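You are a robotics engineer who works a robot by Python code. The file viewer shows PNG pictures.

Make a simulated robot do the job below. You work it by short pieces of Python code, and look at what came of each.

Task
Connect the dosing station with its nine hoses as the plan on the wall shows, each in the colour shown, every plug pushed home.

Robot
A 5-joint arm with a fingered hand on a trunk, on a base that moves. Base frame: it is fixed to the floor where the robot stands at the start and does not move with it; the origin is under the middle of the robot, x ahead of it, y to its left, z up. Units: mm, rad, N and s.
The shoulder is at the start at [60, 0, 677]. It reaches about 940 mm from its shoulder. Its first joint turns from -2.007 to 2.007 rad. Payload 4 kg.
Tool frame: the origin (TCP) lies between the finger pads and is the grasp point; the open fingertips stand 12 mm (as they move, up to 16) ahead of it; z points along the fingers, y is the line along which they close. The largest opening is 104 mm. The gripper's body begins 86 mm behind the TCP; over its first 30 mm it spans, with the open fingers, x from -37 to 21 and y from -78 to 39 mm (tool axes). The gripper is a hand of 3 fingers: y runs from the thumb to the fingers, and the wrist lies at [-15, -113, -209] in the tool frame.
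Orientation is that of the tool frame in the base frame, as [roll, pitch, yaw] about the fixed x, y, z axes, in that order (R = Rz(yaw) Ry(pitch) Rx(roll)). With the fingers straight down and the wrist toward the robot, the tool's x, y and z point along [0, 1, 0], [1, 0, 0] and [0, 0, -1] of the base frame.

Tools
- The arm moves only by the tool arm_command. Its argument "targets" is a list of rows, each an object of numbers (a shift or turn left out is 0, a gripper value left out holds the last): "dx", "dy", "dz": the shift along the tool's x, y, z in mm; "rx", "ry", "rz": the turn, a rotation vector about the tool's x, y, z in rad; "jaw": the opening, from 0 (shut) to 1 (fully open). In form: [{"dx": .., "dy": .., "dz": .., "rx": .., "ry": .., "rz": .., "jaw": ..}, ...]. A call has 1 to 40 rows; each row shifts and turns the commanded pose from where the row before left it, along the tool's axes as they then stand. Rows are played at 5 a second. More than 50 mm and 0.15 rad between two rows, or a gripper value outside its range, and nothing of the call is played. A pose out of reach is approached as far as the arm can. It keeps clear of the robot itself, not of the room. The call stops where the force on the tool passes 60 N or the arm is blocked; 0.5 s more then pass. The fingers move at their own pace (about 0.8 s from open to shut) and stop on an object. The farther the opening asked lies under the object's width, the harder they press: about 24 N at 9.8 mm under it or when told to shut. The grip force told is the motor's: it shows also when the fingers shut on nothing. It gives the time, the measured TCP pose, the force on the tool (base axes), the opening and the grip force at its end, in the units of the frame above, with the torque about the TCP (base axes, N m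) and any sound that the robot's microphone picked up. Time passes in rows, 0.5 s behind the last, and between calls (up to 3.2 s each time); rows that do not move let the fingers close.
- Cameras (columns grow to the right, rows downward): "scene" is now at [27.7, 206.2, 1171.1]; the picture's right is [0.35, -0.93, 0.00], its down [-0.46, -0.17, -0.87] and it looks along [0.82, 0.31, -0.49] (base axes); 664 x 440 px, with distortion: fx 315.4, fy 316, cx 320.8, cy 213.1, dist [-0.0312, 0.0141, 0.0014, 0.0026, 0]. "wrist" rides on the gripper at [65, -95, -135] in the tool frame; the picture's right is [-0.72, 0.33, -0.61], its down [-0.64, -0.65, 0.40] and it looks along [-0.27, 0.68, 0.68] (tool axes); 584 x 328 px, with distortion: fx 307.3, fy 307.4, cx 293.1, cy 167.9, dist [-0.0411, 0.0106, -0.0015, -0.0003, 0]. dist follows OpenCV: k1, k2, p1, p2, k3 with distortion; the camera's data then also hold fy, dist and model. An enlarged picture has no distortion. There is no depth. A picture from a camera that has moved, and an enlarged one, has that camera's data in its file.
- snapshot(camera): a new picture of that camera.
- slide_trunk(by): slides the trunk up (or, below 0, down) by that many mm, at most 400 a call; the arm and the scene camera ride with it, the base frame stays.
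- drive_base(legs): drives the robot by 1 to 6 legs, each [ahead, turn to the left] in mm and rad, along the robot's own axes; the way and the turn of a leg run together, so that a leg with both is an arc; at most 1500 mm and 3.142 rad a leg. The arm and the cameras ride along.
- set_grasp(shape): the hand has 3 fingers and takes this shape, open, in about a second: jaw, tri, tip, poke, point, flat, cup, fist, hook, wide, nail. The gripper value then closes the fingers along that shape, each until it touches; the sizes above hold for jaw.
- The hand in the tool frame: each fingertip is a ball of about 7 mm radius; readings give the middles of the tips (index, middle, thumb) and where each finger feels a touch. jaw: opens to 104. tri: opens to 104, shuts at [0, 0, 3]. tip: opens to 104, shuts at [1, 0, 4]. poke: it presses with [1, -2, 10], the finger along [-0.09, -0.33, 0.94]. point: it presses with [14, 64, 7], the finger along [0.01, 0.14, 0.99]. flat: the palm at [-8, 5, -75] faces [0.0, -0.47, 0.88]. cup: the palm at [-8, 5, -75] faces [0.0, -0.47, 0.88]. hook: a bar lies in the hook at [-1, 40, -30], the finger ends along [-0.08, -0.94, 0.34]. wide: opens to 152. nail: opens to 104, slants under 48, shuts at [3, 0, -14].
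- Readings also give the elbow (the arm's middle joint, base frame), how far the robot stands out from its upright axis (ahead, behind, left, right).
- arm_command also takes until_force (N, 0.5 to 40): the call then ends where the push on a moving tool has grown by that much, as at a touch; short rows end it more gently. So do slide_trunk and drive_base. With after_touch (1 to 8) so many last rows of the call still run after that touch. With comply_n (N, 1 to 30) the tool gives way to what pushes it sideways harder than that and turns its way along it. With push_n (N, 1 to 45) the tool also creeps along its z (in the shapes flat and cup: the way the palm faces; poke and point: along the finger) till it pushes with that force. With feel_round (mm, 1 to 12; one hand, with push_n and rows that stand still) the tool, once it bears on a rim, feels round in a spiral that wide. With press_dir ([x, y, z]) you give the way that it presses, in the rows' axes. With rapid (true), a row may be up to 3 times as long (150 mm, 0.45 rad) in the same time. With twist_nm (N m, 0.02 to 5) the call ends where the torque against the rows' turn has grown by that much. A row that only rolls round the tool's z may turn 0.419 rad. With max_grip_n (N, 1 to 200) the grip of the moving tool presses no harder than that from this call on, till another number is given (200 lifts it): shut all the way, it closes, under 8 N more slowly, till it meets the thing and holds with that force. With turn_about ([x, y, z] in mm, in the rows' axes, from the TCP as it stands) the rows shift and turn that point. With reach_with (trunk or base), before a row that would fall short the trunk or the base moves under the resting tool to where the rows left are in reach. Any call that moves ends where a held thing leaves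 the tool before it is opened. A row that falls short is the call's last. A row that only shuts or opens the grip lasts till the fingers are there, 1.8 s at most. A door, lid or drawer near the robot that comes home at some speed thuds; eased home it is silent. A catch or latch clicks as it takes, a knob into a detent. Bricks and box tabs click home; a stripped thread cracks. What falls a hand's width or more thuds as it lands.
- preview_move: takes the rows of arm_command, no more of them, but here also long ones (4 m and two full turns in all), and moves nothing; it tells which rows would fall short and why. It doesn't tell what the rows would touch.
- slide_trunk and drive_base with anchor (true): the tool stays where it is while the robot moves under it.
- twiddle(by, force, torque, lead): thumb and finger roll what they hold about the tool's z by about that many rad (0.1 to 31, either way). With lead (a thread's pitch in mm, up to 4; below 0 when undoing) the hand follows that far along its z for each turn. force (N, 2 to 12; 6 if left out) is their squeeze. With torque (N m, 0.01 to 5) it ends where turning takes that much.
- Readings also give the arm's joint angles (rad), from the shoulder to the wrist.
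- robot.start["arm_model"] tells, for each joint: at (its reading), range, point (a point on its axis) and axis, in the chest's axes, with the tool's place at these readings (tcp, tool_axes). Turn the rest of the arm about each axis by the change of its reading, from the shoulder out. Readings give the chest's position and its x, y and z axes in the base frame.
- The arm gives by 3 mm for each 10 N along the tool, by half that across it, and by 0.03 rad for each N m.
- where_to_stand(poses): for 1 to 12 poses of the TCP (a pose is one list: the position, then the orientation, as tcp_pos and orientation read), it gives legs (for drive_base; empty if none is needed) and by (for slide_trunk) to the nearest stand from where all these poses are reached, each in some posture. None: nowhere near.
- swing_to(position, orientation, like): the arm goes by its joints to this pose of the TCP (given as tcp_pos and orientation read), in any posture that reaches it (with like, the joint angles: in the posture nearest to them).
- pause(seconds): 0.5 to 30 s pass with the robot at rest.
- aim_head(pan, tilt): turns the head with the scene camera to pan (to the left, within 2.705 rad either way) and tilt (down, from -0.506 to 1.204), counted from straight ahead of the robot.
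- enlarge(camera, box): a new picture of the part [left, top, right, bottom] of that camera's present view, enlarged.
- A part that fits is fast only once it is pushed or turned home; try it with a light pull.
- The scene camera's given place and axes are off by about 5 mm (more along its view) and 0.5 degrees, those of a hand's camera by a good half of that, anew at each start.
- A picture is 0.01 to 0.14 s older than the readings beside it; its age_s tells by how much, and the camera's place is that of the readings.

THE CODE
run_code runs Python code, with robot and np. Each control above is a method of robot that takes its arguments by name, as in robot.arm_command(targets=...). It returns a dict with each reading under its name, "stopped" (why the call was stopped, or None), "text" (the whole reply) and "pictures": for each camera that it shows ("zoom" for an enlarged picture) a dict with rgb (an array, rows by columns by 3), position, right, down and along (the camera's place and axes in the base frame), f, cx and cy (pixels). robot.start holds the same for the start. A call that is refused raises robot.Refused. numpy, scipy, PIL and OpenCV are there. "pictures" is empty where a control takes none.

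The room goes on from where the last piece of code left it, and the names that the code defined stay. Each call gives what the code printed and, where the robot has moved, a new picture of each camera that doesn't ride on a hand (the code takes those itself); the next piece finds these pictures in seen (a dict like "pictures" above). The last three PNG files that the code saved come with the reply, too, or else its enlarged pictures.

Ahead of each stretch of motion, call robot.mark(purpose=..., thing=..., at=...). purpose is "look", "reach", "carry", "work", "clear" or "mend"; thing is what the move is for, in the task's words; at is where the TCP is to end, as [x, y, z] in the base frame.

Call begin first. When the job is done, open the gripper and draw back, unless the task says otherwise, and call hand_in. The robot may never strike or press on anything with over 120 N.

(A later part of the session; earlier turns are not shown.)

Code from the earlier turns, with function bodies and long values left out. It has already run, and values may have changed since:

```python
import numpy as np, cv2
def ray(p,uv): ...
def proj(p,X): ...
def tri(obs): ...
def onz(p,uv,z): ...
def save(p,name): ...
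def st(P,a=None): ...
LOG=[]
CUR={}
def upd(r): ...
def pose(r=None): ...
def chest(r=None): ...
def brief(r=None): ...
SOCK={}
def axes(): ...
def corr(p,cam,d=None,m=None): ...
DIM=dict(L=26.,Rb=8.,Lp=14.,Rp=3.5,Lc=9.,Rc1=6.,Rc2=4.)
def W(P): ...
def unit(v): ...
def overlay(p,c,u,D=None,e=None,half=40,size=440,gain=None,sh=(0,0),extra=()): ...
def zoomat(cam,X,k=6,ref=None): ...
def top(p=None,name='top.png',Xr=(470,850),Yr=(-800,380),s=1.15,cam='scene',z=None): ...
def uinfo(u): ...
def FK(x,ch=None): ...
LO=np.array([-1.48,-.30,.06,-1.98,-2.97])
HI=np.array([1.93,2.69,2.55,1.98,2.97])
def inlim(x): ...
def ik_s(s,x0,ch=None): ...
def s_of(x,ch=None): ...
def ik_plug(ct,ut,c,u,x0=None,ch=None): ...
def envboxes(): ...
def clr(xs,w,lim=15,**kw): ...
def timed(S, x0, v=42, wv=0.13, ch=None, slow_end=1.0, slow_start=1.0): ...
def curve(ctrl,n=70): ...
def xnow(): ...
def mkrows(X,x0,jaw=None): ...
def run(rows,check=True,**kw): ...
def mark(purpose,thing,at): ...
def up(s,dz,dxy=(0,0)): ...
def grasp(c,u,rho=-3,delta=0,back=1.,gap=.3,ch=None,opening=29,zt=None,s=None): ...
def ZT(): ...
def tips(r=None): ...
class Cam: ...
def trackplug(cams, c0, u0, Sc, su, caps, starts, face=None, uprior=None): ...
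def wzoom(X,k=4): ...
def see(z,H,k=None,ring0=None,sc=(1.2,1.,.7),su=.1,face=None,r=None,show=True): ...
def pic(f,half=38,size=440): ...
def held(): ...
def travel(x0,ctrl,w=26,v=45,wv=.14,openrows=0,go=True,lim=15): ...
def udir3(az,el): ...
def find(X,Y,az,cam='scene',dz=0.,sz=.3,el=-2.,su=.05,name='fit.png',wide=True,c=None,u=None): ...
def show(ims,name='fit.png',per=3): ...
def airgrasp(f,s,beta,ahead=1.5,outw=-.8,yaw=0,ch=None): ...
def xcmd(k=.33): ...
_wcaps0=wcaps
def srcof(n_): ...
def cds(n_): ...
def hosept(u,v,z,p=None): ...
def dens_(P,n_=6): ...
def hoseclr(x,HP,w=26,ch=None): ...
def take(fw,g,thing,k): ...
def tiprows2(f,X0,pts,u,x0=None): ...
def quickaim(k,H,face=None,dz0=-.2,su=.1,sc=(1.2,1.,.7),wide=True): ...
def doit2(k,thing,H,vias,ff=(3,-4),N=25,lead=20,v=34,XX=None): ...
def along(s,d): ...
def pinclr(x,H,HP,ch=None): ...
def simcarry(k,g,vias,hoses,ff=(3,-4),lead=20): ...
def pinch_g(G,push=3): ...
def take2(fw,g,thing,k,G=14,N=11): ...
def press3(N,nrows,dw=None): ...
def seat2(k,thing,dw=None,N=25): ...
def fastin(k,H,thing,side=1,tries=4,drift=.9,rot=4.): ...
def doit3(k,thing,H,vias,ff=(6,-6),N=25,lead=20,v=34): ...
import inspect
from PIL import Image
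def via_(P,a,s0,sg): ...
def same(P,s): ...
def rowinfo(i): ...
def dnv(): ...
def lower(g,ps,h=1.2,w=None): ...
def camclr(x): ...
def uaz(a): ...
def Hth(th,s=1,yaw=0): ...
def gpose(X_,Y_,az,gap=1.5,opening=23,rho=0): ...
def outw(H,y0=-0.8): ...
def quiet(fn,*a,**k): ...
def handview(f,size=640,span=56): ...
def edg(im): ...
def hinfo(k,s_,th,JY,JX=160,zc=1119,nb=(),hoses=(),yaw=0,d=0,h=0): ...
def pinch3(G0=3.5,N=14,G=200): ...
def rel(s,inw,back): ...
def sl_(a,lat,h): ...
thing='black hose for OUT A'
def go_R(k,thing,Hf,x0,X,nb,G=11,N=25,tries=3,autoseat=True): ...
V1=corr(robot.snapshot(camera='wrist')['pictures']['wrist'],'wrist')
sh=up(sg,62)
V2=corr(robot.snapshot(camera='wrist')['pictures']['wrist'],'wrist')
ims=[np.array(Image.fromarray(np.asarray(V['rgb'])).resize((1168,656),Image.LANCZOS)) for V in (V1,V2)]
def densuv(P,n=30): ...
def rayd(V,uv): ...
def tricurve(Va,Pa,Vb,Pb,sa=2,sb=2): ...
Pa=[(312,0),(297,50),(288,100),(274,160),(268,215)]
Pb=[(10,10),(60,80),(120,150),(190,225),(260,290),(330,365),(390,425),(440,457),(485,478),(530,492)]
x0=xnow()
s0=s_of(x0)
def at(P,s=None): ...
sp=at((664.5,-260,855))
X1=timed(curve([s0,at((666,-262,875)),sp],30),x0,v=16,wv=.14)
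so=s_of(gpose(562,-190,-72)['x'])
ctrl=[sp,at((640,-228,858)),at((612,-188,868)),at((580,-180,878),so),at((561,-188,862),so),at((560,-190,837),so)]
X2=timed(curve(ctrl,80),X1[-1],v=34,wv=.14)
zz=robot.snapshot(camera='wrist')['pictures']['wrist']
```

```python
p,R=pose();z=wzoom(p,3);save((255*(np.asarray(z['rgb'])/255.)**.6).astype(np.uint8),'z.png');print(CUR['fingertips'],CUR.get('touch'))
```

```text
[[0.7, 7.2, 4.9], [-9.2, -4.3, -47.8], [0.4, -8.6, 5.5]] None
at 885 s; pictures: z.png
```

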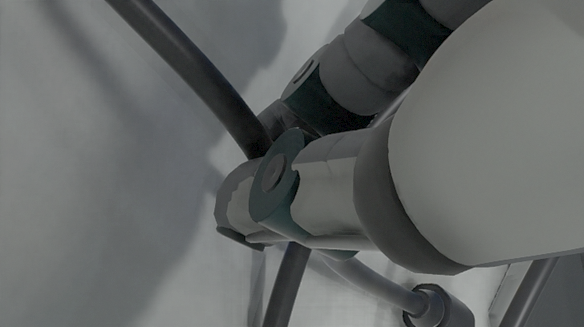

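```python
run(mkrows(X2,X1[-1]),False)
zz=robot.snapshot(camera='wrist')['pictures']['wrist']
top(p=zz,name='topw.png',Xr=(470,780),Yr=(-440,-60),s=2.4,cam='wrist')
Image.fromarray(zz['rgb']).resize((1168,656),Image.LANCZOS).save('/tmp/w.png')
t_=top(Xr=(440,830),Yr=(-780,220),s=1.35)
```

```text
t 887.8 stop None tcp [535.8, 244.9, 836.0] st [ 557.9 -189.1  836. ] ori [3.137, 0.257, 2.641] F [-0.6, -0.6, 0.3] M [0.0, -0.01, 0.03] w 0.0 gf 15.7 q [ 0.396  0.538  2.505 -0.592 -0.408] chest [219.3, -80.9, 1118.7]
at 888 s; pictures: scene, topw.png, w.png, top.png
```

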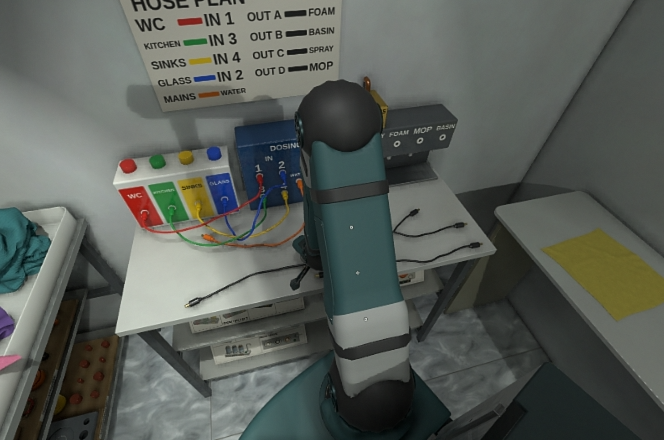

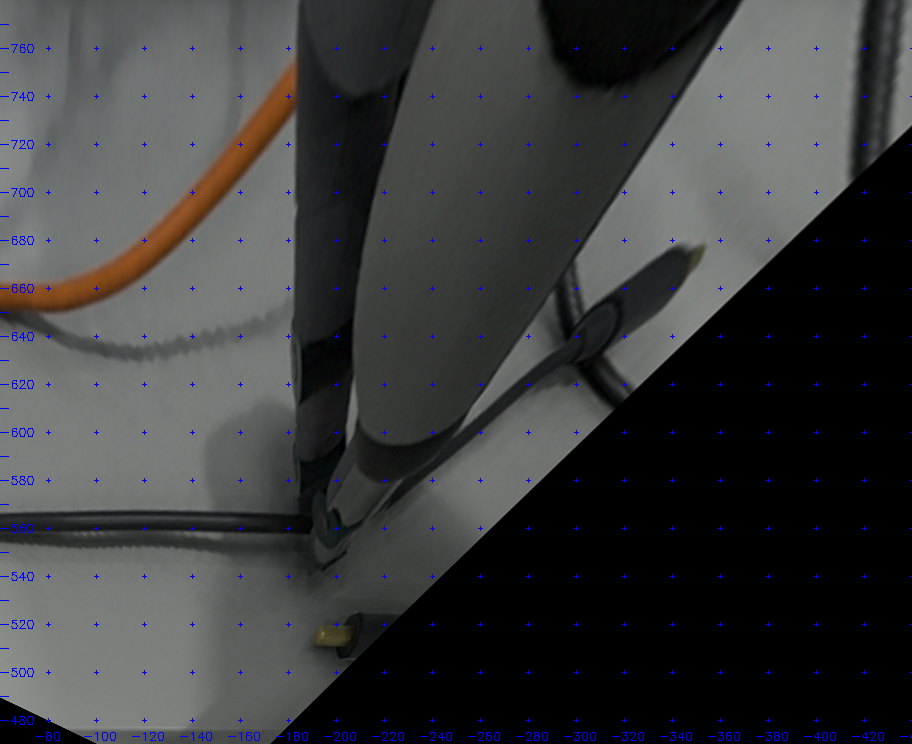

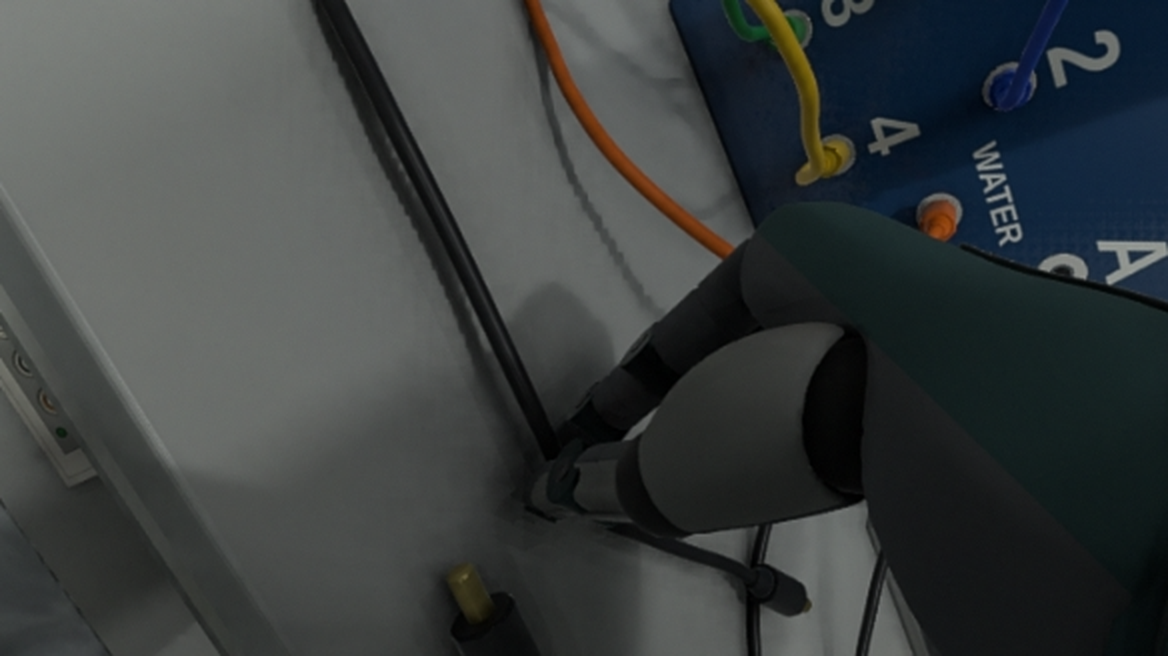

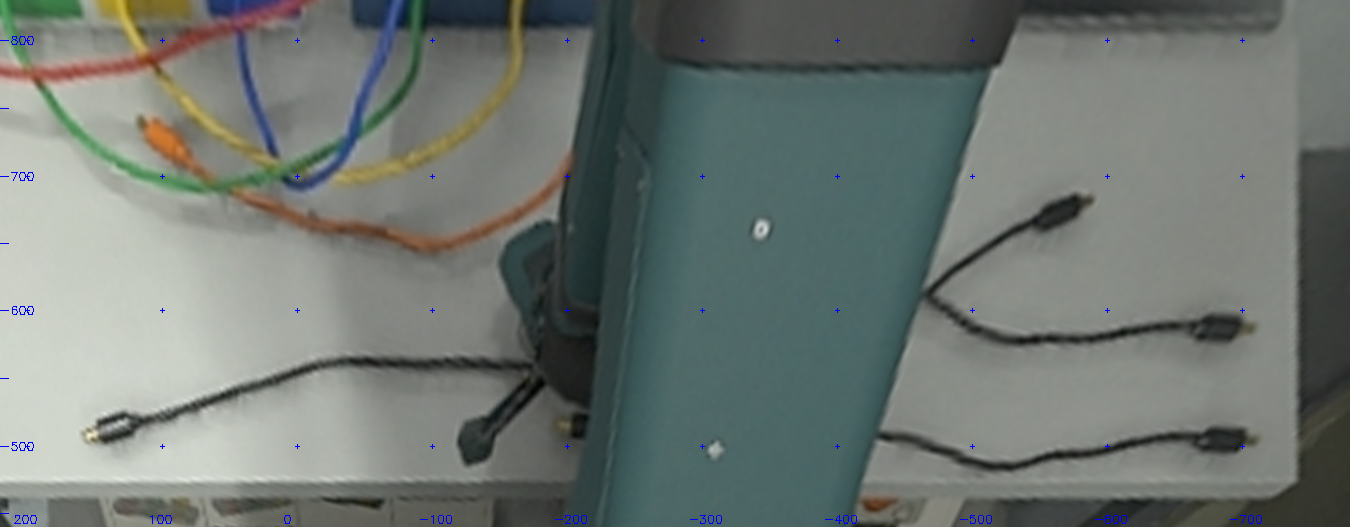

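```python
x0=xnow();s0=s_of(x0)
ctrl=[s0,at((566,-196,870)),at((564,-192,905)),at((560,-182,925))]
X=timed(curve(ctrl,40),x0,v=34,wv=.14)
mark('mend',thing,ctrl[-1][:3])
run(mkrows(X,x0),False)
zz=robot.snapshot(camera='wrist')['pictures']['wrist']
Image.fromarray(zz['rgb']).resize((1168,656),Image.LANCZOS).save('/tmp/w.png')
```

```text
t 889.5 stop None tcp [534.1, 251.2, 926.7] st [ 561.  -183.4  926.7] ori [3.139, 0.253, 2.657] F [-0.2, -0.2, 0.2] M [-0.02, 0.01, -0.03] w 0.0 gf 15.9 q [ 0.38   0.208  2.525 -0.279 -0.407] chest [219.3, -80.9, 1118.7]
at 890 s; pictures: scene, w.png
```

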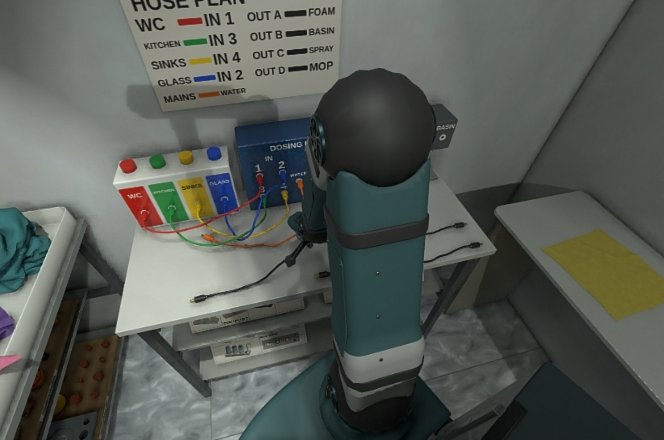

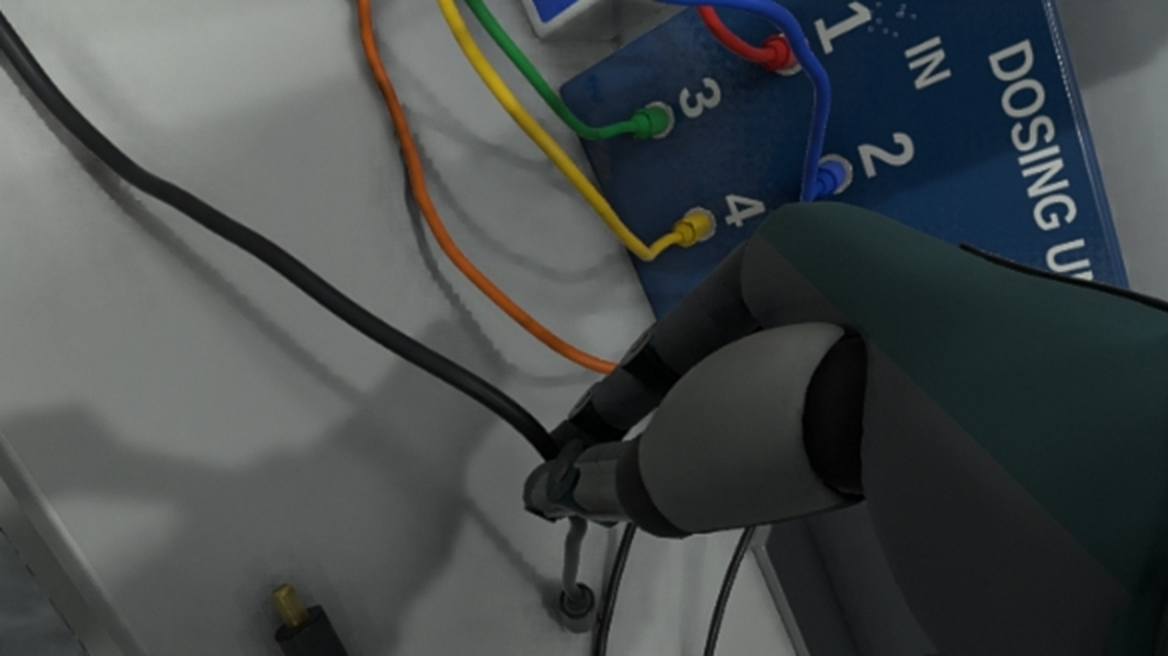

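```python
x0=xnow();s0=s_of(x0)
ctrl=[s0,at((552,-172,900)),at((548,-160,855)),at((550,-135,836)),at((552,-122,835.5))]
X=timed(curve(ctrl,40),x0,v=32,wv=.14)
run(mkrows(X,x0)+[dict(jaw=20/104)],False,max_grip_n=200)
x0=xnow();s0=s_of(x0)
so=s_of(gpose(570,-275,-80)['x'])
ctrl=[s0,up(s0,30),at((562,-220,885),so),at((566,-250,885),so)]
mark('mend',thing,ctrl[-1][:3])
travel(x0,ctrl,w=20)
zz=robot.snapshot(camera='wrist')['pictures']['wrist']
top(p=zz,name='topw.png',Xr=(470,780),Yr=(-440,-60),s=2.4,cam='wrist')
t_=top(Xr=(440,830),Yr=(-780,260),s=1.3)
```

```text
t 892.2 stop None tcp [484.8, 290.5, 833.9] st [ 552.1 -120.9  833.9] ori [3.14, 0.254, 2.813] F [1.3, -0.1, -0.1] M [0.02, -0.01, -0.03] w 22.4 gf 0.0 q [ 0.223  0.545  2.505 -0.599 -0.407] chest [219.3, -80.9, 1118.7]
rows 8 lim True {'table': (5.9, 'ttip', 0)}
t 894.2 stop None tcp [583.9, 205.0, 885.1] st [ 565.6 -251.1  885.1] ori [-3.138, 0.301, 2.556] F [-0.2, 0.5, -0.3] M [0.02, 0.0, -0.02] w 22.5 gf 0.1 q [ 0.539  0.374  2.498 -0.428 -0.48 ] chest [219.5, -80.9, 1118.7]
at 894 s; pictures: scene, topw.png, top.png
```

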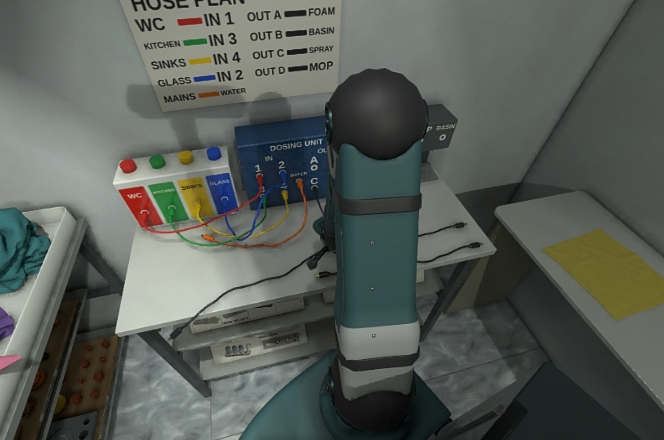

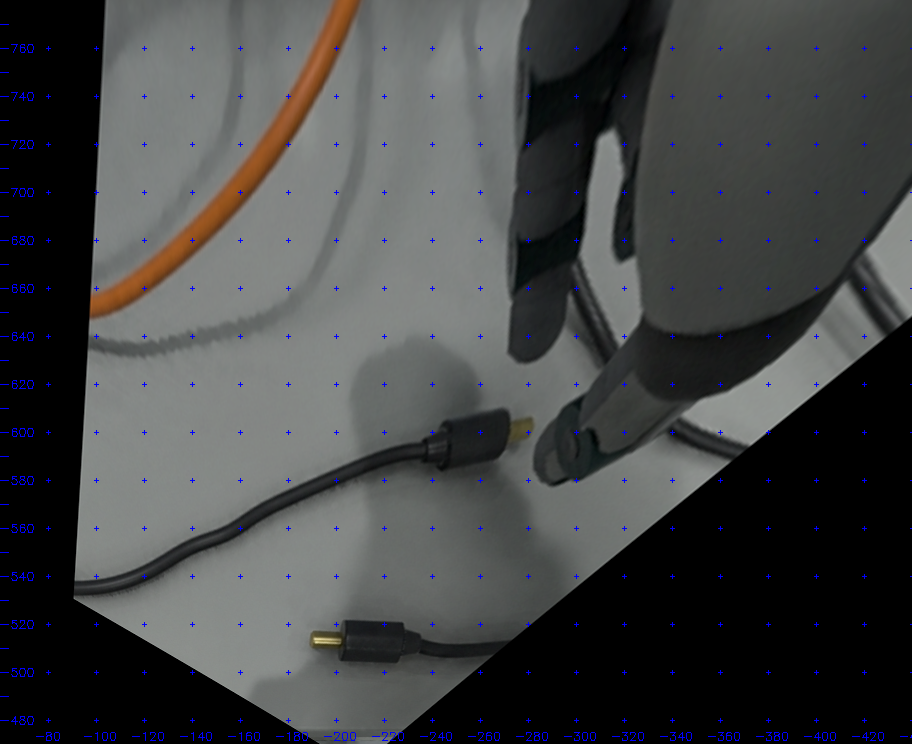

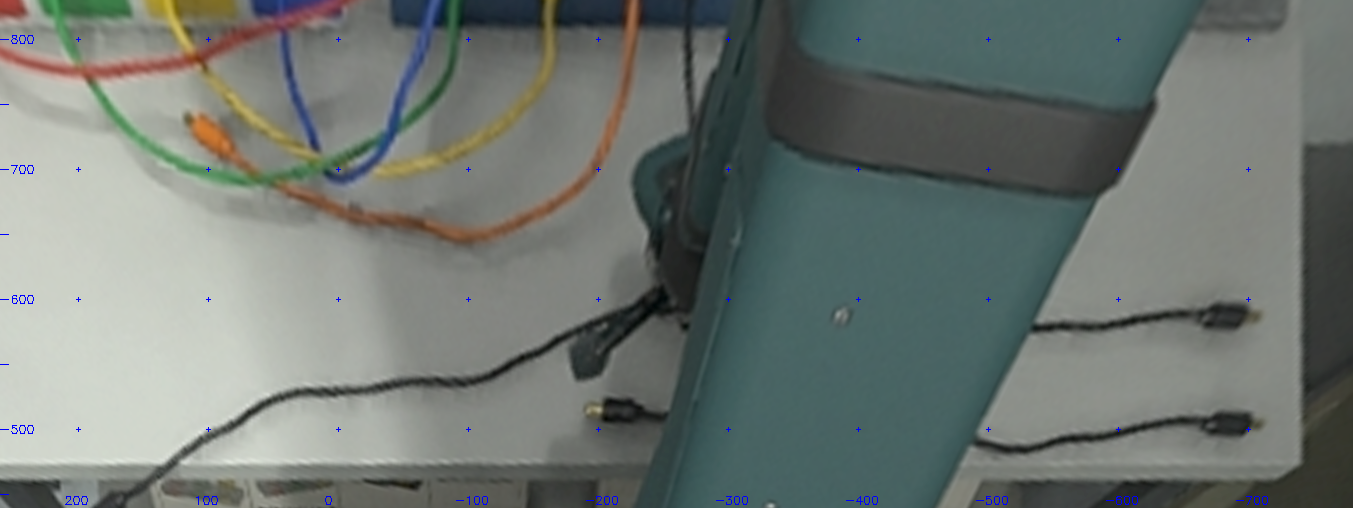

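```python
zs=zoomat('scene',W([455,150,815]),6);save((255*(np.asarray(zs['rgb'])/255.)**.7).astype(np.uint8),'z.png')
print(cds('find') or srcof('find'));print(cds('fitplug') or srcof('fitplug'));print(cds('airgrasp') or srcof('airgrasp'));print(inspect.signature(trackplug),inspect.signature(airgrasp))
```

```text
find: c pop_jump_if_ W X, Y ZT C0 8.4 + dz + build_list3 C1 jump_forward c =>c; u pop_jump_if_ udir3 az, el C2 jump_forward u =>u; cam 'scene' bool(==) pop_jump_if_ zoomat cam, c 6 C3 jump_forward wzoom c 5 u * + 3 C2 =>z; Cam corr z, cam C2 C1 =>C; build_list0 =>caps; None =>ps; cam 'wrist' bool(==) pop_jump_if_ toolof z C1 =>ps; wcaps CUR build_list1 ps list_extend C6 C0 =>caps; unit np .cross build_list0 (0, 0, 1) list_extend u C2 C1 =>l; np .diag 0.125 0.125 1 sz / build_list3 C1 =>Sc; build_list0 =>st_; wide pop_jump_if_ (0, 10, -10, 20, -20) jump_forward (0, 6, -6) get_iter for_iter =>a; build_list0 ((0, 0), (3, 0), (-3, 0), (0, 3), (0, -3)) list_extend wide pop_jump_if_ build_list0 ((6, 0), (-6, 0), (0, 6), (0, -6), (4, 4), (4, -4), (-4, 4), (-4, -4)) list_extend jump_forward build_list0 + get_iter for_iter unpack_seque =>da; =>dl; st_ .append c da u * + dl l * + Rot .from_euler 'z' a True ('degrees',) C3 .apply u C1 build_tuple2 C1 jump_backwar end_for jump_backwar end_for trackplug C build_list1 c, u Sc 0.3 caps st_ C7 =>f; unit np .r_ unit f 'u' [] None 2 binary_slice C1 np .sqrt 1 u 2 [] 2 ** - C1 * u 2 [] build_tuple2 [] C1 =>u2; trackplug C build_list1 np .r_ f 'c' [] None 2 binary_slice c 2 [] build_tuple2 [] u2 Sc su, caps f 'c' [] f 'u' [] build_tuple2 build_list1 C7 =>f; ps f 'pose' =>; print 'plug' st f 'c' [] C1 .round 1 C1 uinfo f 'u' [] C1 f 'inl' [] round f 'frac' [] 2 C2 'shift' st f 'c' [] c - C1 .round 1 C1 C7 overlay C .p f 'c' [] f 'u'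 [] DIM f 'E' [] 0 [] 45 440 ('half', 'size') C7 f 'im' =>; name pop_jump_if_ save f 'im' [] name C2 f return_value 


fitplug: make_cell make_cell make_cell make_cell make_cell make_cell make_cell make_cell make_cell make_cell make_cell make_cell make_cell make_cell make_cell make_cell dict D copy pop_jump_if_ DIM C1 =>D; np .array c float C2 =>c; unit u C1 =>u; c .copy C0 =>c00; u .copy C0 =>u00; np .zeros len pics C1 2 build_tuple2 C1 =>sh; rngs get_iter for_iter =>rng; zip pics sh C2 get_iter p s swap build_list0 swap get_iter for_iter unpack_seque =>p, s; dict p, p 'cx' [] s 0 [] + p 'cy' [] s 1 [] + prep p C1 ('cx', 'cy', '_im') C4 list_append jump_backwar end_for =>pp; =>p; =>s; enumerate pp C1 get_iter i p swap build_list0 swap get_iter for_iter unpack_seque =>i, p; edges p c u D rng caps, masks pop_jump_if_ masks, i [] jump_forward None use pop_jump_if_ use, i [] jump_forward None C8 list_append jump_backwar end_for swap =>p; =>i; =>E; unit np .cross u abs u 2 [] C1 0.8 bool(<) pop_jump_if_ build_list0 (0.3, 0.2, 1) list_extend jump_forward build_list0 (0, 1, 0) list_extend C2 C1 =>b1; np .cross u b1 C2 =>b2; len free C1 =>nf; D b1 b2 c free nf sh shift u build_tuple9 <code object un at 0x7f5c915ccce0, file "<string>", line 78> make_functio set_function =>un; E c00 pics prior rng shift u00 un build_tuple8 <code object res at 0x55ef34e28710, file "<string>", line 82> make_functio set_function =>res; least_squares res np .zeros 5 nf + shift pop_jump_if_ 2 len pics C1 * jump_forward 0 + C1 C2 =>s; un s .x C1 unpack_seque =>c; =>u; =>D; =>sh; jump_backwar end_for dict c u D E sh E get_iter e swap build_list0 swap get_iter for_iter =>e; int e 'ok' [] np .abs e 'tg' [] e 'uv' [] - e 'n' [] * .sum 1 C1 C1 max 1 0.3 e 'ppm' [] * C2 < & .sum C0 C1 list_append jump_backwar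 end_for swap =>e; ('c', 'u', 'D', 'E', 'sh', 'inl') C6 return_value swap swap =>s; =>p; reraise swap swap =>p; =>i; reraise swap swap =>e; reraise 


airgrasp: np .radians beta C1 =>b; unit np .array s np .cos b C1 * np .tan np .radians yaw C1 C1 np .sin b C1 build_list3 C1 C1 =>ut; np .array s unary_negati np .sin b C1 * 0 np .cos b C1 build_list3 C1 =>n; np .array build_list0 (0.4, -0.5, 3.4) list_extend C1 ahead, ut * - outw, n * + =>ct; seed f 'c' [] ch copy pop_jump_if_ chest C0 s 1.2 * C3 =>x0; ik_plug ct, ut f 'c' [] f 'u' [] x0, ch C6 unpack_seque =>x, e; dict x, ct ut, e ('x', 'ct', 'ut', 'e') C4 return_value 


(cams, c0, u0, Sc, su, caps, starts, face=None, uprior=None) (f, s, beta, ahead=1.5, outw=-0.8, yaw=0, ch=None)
at 894 s; pictures: z.png
```

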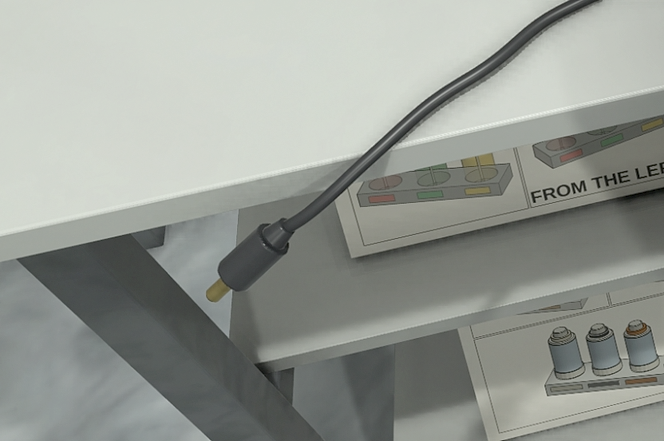

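```python
Zs=corr(zs,'scene');CS=Cam(Zs)
print('edge crossing',st(onz(Zs,np.array([375,150.]),825)),'edge',st(onz(Zs,np.array([250,178.]),821.3)),st(onz(Zs,np.array([520,117.]),821.3)))
best=None
for zc in (800,810,820):
  c0=onz(Zs,np.array([252,256.]),zc)
  for az in (125,140,155):
    for el in (-10,-25,-40):
        u0=udir3(az,el)
        f_=trackplug([CS],c0,u0,np.eye(3)/5,.3,[],[(c0,u0)])
        sc=f_['frac']*f_['inl'][0]
        if best is None or sc>best[0]: best=(sc,f_)
f3=best[1];print(st(f3['c']),uinfo(f3['u']),f3['frac'],f3['inl'])
save(overlay(CS.p,f3['c'],f3['u'],DIM,f3['E'][0],half=45,size=440),'fit.png')
```

```text
edge crossing [477.194 130.755 825.   ] edge [479.008 183.858 821.3  ] [479.75   69.999 821.3  ]
[452.838 187.479 801.3  ] az 109.0 el -29.4 0.9591836734693877 [141]
at 894 s; pictures: fit.png
```

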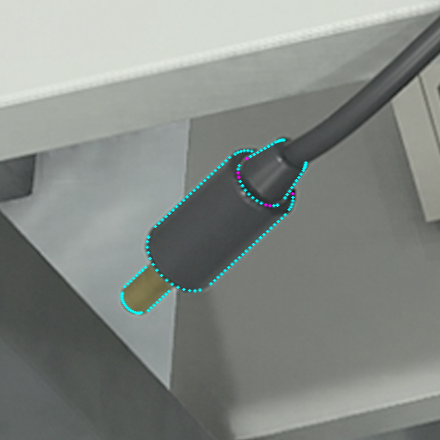

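```python
print(envboxes()['table'],LO,HI)
for b in (15,25,35,40,45,50,55,60):
    ga=airgrasp(f3,1,b,ahead=0,outw=-2.5)
    x=ga['x'];R=FK(x)[1]
    print(b,x.round(2),inlim(x) and ga['e']<.1,'y',st(R[:,1]).round(2),'z',st(R[:,2]).round(2),clr([x],24,25))
```

```text
([480, -745, 700], [1000, 325, np.float64(821.2763376921869)]) [-1.48 -0.3   0.06 -1.98 -2.97] [1.93 2.69 2.55 1.98 2.97]
15 [-0.44  1.17  1.18  1.34  0.83] True y [ 0.54 -0.29 -0.79] z [-0.84 -0.26 -0.47] {'table': (-39.4, 'prox', 0)}
25 [-0.44  0.99  1.47  1.    0.89] True y [ 0.65 -0.21 -0.73] z [-0.76 -0.13 -0.64] {'table': (-35.5, 'prox', 0)}
35 [-0.43  0.85  1.73  0.64  0.93] True y [ 0.76 -0.12 -0.64] z [-0.64  0.02 -0.77] {'table': (-31.6, 'prox', 0)}
40 [-0.43  0.79  1.86  0.44  0.93] True y [ 0.82 -0.06 -0.57] z [-0.57  0.1  -0.82] {'table': (-27.2, 'prox', 0)}
45 [-0.43  0.74  1.99  0.21  0.92] True y [ 0.87  0.01 -0.49] z [-0.48  0.18 -0.86] {'table': (-24.2, 'mid', 0)}
50 [-0.43  0.71  2.12 -0.09  0.87] True y [ 0.93  0.11 -0.36] z [-0.37  0.27 -0.89] {'table': (-20.0, 'mid', 0)}
55 [-0.44  0.76  2.29 -0.64  0.69] False y [ 0.96  0.29 -0.04] z [-0.16  0.39 -0.91] {'table': (-12.1, 'mid', 0)}
60 [-0.44  0.76  2.3  -0.64  0.79] False y [ 0.97  0.22 -0.08] z [-0.17  0.44 -0.88] {'table': (-12.5, 'mid', 0)}
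at 894 s; pictures: none, as the robot has not moved
```

```python
def airg(f,s,beta,ahead=0,ow=-2.5,x0=None,yaw=0):
    b=np.radians(beta);ut=unit(np.array([s*np.cos(b),np.tan(np.radians(yaw)),np.sin(b)]));n=np.array([-s*np.sin(b),0,np.cos(b)])
    ct=np.array([.4,-.5,3.4])-ahead*ut+ow*n
    x,e=ik_plug(ct,ut,f['c'],f['u'],x0,chest());return dict(x=x,ct=ct,ut=ut,e=e)
for b in (25,35,40,45,48,51,53):
    ga=airg(f3,1,b,x0=np.array([-.43,1.2,2.4,-1.7,0.]))
    x=ga['x'];R=FK(x)[1]
    print(b,x.round(2),inlim(x) and ga['e']<.1,round(ga['e'],2),'y',st(R[:,1]).round(2),'z',st(R[:,2]).round(2),clr([x],24,25))
```

```text
25 [-0.51  1.45  2.1  -2.22 -0.41] False 0.0 y [0.   0.51 0.86] z [ 0.75  0.57 -0.34] {'table': (15.3, 'ttip', 0)}
35 [-0.5   1.27  2.25 -1.95 -0.19] True 0.0 y [0.27 0.56 0.79] z [ 0.59  0.55 -0.59] {'table': (12.8, 'tip', 0)}
40 [-0.48  1.17  2.31 -1.77 -0.05] True 0.0 y [0.42 0.57 0.71] z [ 0.48  0.52 -0.71] {'table': (10.0, 'tip', 0)}
45 [-0.47  1.05  2.35 -1.53  0.12] True 0.0 y [0.6  0.55 0.58] z [ 0.33  0.49 -0.81] {'table': (7.0, 'tip', 0)}
48 [-0.46  0.97  2.36 -1.35  0.24] True 0.0 y [0.71 0.53 0.47] z [ 0.22  0.47 -0.85] {'table': (3.8, 'mid', 0)}
51 [-0.45  0.88  2.36 -1.12  0.39] True 0.0 y [0.82 0.47 0.31] z [ 0.09  0.44 -0.89] {'table': (-2.1, 'mid', 0)}
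53 [-0.45  0.81  2.34 -0.88  0.53] True 0.0 y [0.91 0.4  0.14] z [-0.04  0.41 -0.91] {'table': (-7.5, 'mid', 0)}
at 894 s; pictures: none, as the robot has not moved
```

```python
fw=find(597,-257,-77,'wrist',name='fit.png')
NOFF=np.array([1.3,0,-18.0])
def ngrasp(f,delta=0,rho=0.5,back=0):
    g0=grasp(f['c'],f['u'],delta=delta,gap=0,opening=26,back=back,rho=rho)
    for i in range(2):
        R=FK(g0['x'])[1];d=R@NOFF
        g0=grasp(f['c']-d,f['u'],delta=delta,gap=0,opening=26,back=back,rho=rho,zt=ZT()-d[2])
    g0['ct']=g0['ct']+NOFF;return g0
g=ngrasp(fw,delta=3);p,R=FK(g['x']);print(g['x'],g['beta'],g['ct'],st(p),st(p+R@np.array([1.3,21.3,-14])),st(p+R@np.array([2,-20.9,-14.9])))
mark('reach',thing,p)
upd(robot.set_grasp(shape='nail'));brief()
x0=xnow();s0=s_of(x0);sg=s_of(g['x'])
X=timed(curve([s0,up(sg,40),up(sg,18)],30),x0,v=12,wv=.14)
run(mkrows(X,x0,27),False);tips()
z=wzoom(fw['c']+np.array([0,0,12]),2.6);save((255*(np.asarray(z['rgb'])/255.)**.6).astype(np.uint8),'z.png')
```

```text
plug [ 596.6 -255.8  829.7] az -77.0 el -0.6 [124] 0.89 shift [-0.4  1.2  0. ]
[ 0.547  0.657  2.368 -0.619 -0.558] 21.4 [  1.671  -0.005 -14.282] [ 598.495 -262.17   816.962] [ 617.163 -250.389  829.772] [ 576.321 -261.067  829.997]
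t 895.1 stop None tcp [583.9, 204.7, 885.3] st [ 565.4 -251.3  885.3] ori [-3.138, 0.303, 2.556] F [-0.1, -0.2, -0.9] M [0.0, 0.02, 0.0] w 102.2 gf 0.1 q [ 0.539  0.372  2.498 -0.429 -0.482] chest [219.3, -80.9, 1118.7]
t 897.2 stop None tcp [616.8, 220.3, 834.9] st [ 600.  -262.6  834.9] ori [3.132, 0.368, 2.603] F [0.3, 0.4, -0.6] M [0.06, -0.03, 0.01] w 27.3 gf 0.0 q [ 0.546  0.595  2.384 -0.574 -0.562] chest [219.4, -80.9, 1118.7]
   tips [2.3, 21.5, -13.6] [2.4, -21.4, -15.9] mid [-9.5, -3.9, -46.6]
at 897 s; pictures: scene, fit.png, z.png
```

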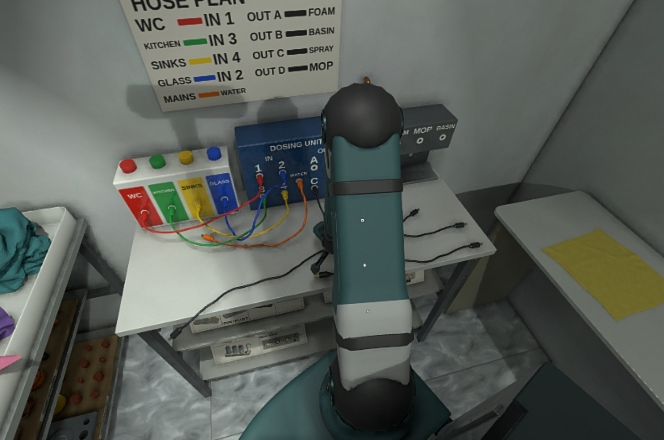

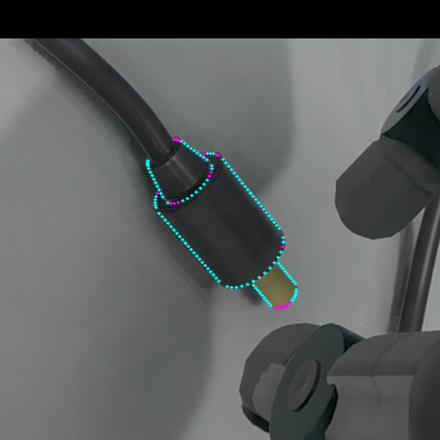

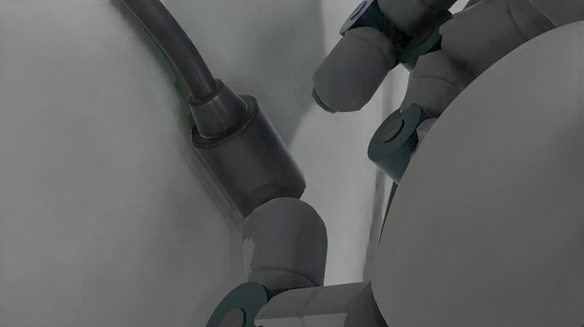

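```python
x0=xnow();s0=s_of(x0)
X=timed(curve([s0,up(sg,8),up(sg,-3)],20),x0,v=5,wv=.14)
r=run(mkrows(X,x0),False,until_force=2.5);print(rowinfo(len(LOG)-1));tips()
p,R=pose()
for t in (CUR.get('touch') or []): print(None if t is None else st(p+R@np.array(t)).round(1))
z=wzoom(fw['c']+np.array([0,0,6]),2.6);save((255*(np.asarray(z['rgb'])/255.)**.6).astype(np.uint8),'z.png')
```

```text
t 899.4 stop stopped in row 8: the force on the tool changed by as much as was asked; the commanded pose now lies on the row's line, as far along as the tool got tcp [614.3, 219.2, 815.2] st [ 597.5 -261.6  815.2] ori [3.129, 0.36, 2.6] F [-0.6, -1.0, 1.2] M [0.01, 0.01, -0.03] w 27.3 gf 0.1 q [ 0.546  0.66   2.37  -0.627 -0.553] chest [219.3, -81.0, 1118.7]
  > touch: [[5.4, 16.7, -6.9], -, -]
350 t899 z815.2 th-21 rho0.7 Fz1.2 G0 w27.3 tiph 6.1 7.7 y 21.5 -21.4 touchh ['-1.3', '-']
   tips [2.3, 21.5, -13.6] [2.4, -21.4, -15.9] mid [-9.5, -3.9, -46.6]
[ 611.4 -249.9  820. ]
None
None
at 899 s; pictures: scene, z.png
```

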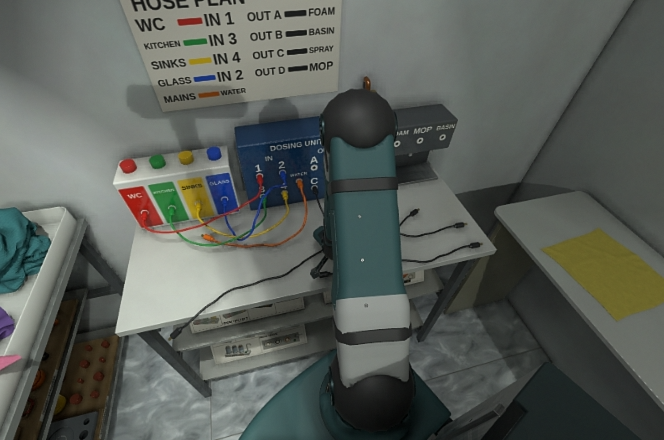

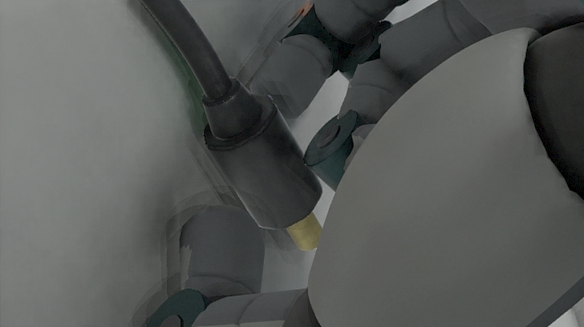

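```python
r=run([{},{},dict(jaw=0.0),{}],False,push_n=3.5,press_dir=dnv(),max_grip_n=6);print(rowinfo(len(LOG)-1));tips()
z=wzoom(fw['c']+np.array([0,0,6]),2.6);save((255*(np.asarray(z['rgb'])/255.)**.6).astype(np.uint8),'z.png')
```

```text
t 900.9 stop None tcp [613.7, 219.7, 815.1] st [ 597.4 -260.9  815.1] ori [3.128, 0.363, 2.597] F [0.1, 0.5, 4.1] M [0.01, 0.03, 0.0] w 15.0 gf 6.3 q [ 0.546  0.663  2.37  -0.63  -0.553] chest [219.3, -81.0, 1118.7]
  > mean force: [0.38, 0.6, 3.21]
  > touch: [[5.2, 8.6, -11.3], -, [4.7, -10.0, -13.3]]
351 t901 z815.1 th-21 rho0.7 Fz4.1 G6 w15.0 tiph 7.1 7.9 y 12.7 -16.1 touchh ['2.6', '4.5']
   tips [3.1, 12.7, -15.2] [1.5, -16.1, -15.8] mid [-8.2, -3.3, -49.2]
at 901 s; pictures: scene, z.png
```

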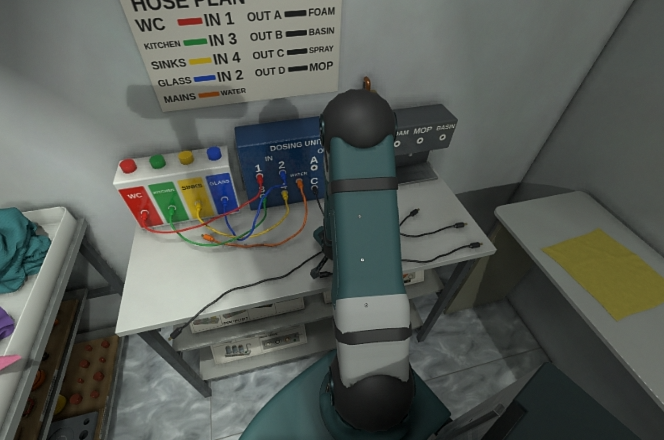

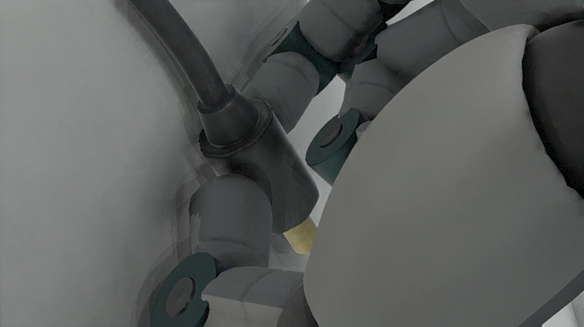

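```python
x0=xnow();s0=s_of(x0)
mark('carry',thing,SOCK['A']-30*axes()[0])
r=run([{}]+mkrows([ik_s(up(s0,4),x0),ik_s(up(s0,11),x0)],xcmd()),False,max_grip_n=14);print(rowinfo(len(LOG)-1));tips()
def nfit(H,su=.1,sc=(1.5,1,1.2),face=None):
    p,R=pose();z=wzoom(p+R@H['ct'],4);return see(z,H,None,su=su,sc=sc,face=face)
Hn=dict(ct=g['ct']+np.array([0,-1.2,-1.2]),ut=g['ut'])
N1=nfit(Hn)
upd(robot.pause(seconds=1.0));print(rowinfo(len(LOG)-1),CUR['touch']);tips()
N2=nfit(N1)
show([pic(N1),pic(N2)])
```

```text
t 902.1 stop None tcp [614.0, 219.8, 826.7] st [ 597.7 -261.   826.7] ori [3.128, 0.361, 2.599] F [0.3, 0.3, 0.8] M [0.01, -0.01, -0.04] w 11.1 gf 6.4 q [ 0.546  0.623  2.382 -0.6   -0.553] chest [219.4, -80.9, 1118.6]
  > touch: [[3.3, 8.1, -14.0], -, [1.9, -9.0, -14.4]]
352 t902 z826.7 th-21 rho0.7 Fz0.8 G6 w11.1 tiph 16.7 17.8 y 12.4 -14.5 touchh ['17.5', '18.1']
   tips [3.1, 12.4, -13.1] [3.0, -14.5, -14.6] mid [-7.1, -3.0, -58.0]
in hand [  1.63  -1.18 -15.4 ] beta 20.0 yaw -1.0 az -75.3 el 0.9 inl [67] 0.96
353 t903 z826.6 th-21 rho0.7 Fz-0.2 G6 w11.1 tiph 16.6 17.7 y 12.4 -14.5 touchh ['17.4', '18.0'] [[3.7, 7.1, -14.2], None, [2.5, -8.8, -14.6]]
   tips [3.1, 12.4, -13.1] [3.0, -14.5, -14.6] mid [-7.7, -2.8, -58.6]
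in hand [  1.58  -1.14 -15.35] beta 19.7 yaw -1.2 az -75.5 el 1.2 inl [67] 0.96
at 903 s; pictures: scene, fit.png
```

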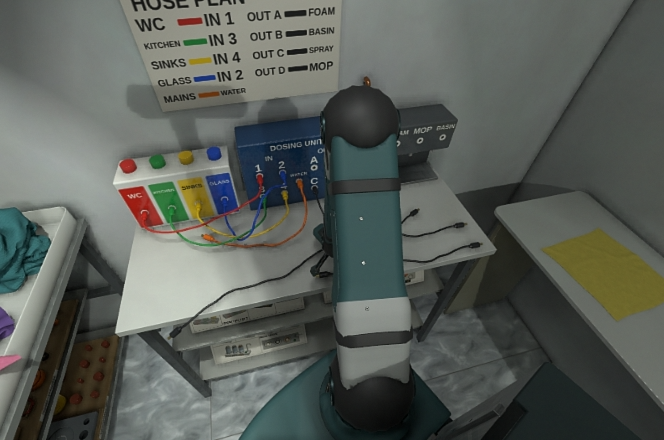

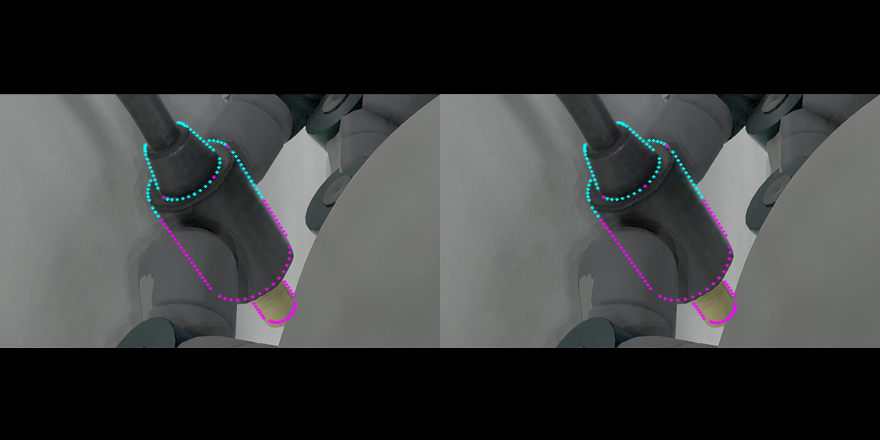

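```python
print(cds('_wcaps0') or srcof('_wcaps0'))
print(cds('caphide') or srcof('caphide'))
zz=N2['pics'][0];p,R=N2['pose']
im=(255*(np.asarray(zz['rgb'])/255.)**.6).astype(np.uint8)
V=corr(robot.snapshot(camera='wrist')['pictures']['wrist'],'wrist')
im=np.array(Image.fromarray((255*(np.asarray(V['rgb'])/255.)**.6).astype(np.uint8)).resize((1168,656),Image.LANCZOS))
def drawcaps(im,V,caps,s=2):
    C=np.array(V['position'])
    for a,b,r_ in caps:
        for t in np.linspace(0,1,5):
            P=a+(b-a)*t;uv=proj(V,P);d=(P-C)@np.array(V['along'])
            if d>10: cv2.circle(im,(int(uv[0]*s),int(uv[1]*s)),int(V['f']*r_/d*s),(0,255,0),1)
drawcaps(im,V,_wcaps0(CUR,p,R));save(im,'w.png')
```

```text
wcaps: np .array r 'fingertips' [] float C2 =>T; np .array =>A; T 0 [] =>t; t build_list0 (1.5, 9, -15.5) list_extend + =>d; d build_list0 (2, 15, -17) list_extend + =>pp; t d 8.3 build_tuple3 d, pp 9.0 build_tuple3 A build_list0 (-8, 24, -30.0) list_extend C1 A build_list0 (-8.5, 1, -27.0) list_extend C1 9.5 build_tuple3 build_list3 =>C; T 2 [] =>t; t build_list0 (-1, -14, -21) list_extend + =>ip; C t, ip 11.3 build_tuple3 ip, A build_list0 (-1, -36, -48.0) list_extend C1 13.0 build_tuple3 A build_list0 (-1, -36, -52.0) list_extend C1 A build_list0 (0, -35, -90.0) list_extend C1 19.0 build_tuple3 build_list3 += =>C; C get_iter a b r_ swap build_list0 swap get_iter for_iter unpack_seque =>a, b; =>r_; p R, a @ + p, R b @ + r_ build_tuple3 list_append jump_backwar end_for swap =>r_; =>b; =>a; return_value swap swap =>r_; =>b; =>a; reraise 


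caphide: C, P - =>V; V np .linalg .norm V 1 ('axis',) C2 None None build_slice2 None build_tuple2 [] /= =>V; np .zeros len P C1 bool C2 =>hid; caps get_iter for_iter unpack_seque =>a, b; =>r; b, a - =>ab; max ab, ab @ 1e-09 C2 =>L2; P a - =>w; V ab @ =>vb; np .maximum L2, vb vb * - 1e-09 C2 =>den; np .clip w, ab @ vb, w V * .sum 1 C1 * - den / 0 1 C3 =>k; np .maximum a, k None None build_slice2 None build_tuple2 [] ab * + P - V * .sum 1 C1 0 C2 =>t; np .clip P, t None None build_slice2 None build_tuple2 [] V * + a - ab @ L2 / 0 1 C3 =>k; hid np .linalg .norm P, t None None build_slice2 None build_tuple2 [] V * + a - k None None build_slice2 None build_tuple2 [] ab * - 1 ('axis',) C2 r < |= =>hid; jump_backwar end_for hid return_value
at 903 s; pictures: w.png
```

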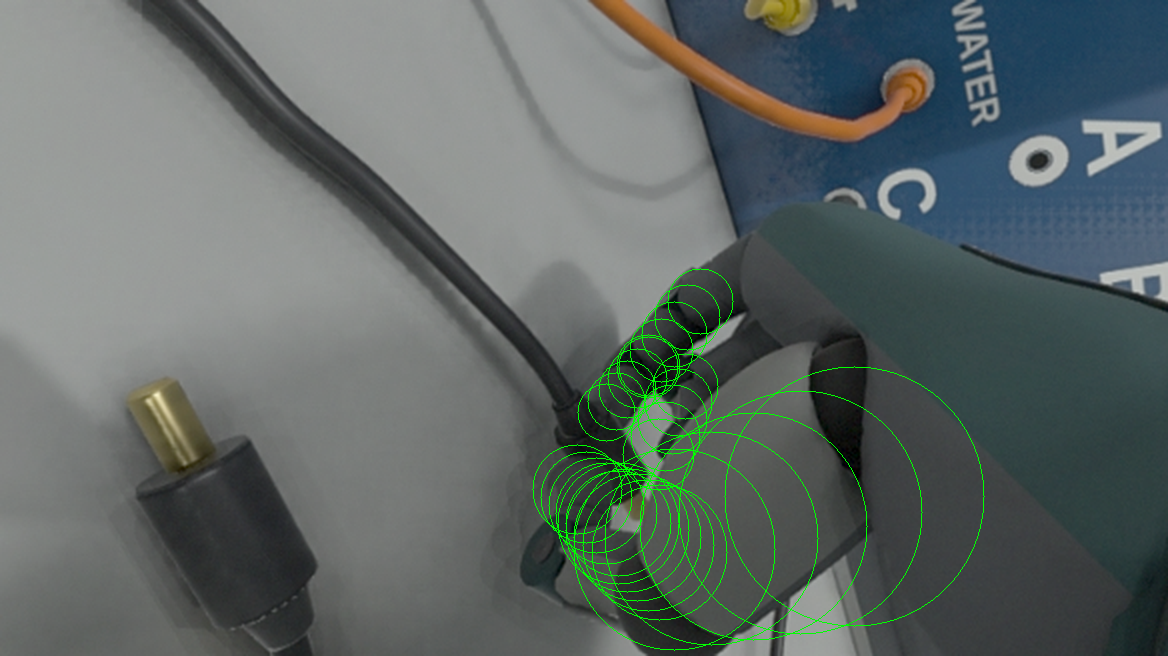

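```python
_wcapsTip=_wcaps0
def ncaps(r,p,R):
    T=np.array(r['fingertips'],float);A=np.array
    t=T[0];d=t+[1,14,-9];pp=d+[2,13,-19]
    C=[(t,d,7.8),(d,pp,8.5),(A([-8,22,-36.]),A([-8.5,2,-33.]),8.5)]
    t=T[2];ip=t+[-2,-24,-1]
    C+=[(t+[0,-1.5,0],ip,8.2),(ip,A([-1,-45,-46.]),9.5),(A([-1,-41,-54.]),A([0,-32,-84.]),16.5)]
    return [(p+R@a,p+R@b,r_) for a,b,r_ in C]
def _wcaps0(r,p,R): return ncaps(r,p,R) if CUR.get('shape')=='nail' else _wcapsTip(r,p,R)
im=np.array(Image.fromarray((255*(np.asarray(V['rgb'])/255.)**.6).astype(np.uint8)).resize((1752,984),Image.LANCZOS))
drawcaps(im,V,_wcaps0(CUR,p,R),3);save(im[400:984,650:1450],'w.png')
N3=see(N2['raw'],N2,None,su=.1,sc=(1.5,1,1.2));show([pic(N3)])
```

```text
in hand [  1.48  -1.25 -15.32] beta 19.3 yaw -2.0 az -76.4 el 1.5 inl [83] 0.92
at 903 s; pictures: w.png, fit.png
```

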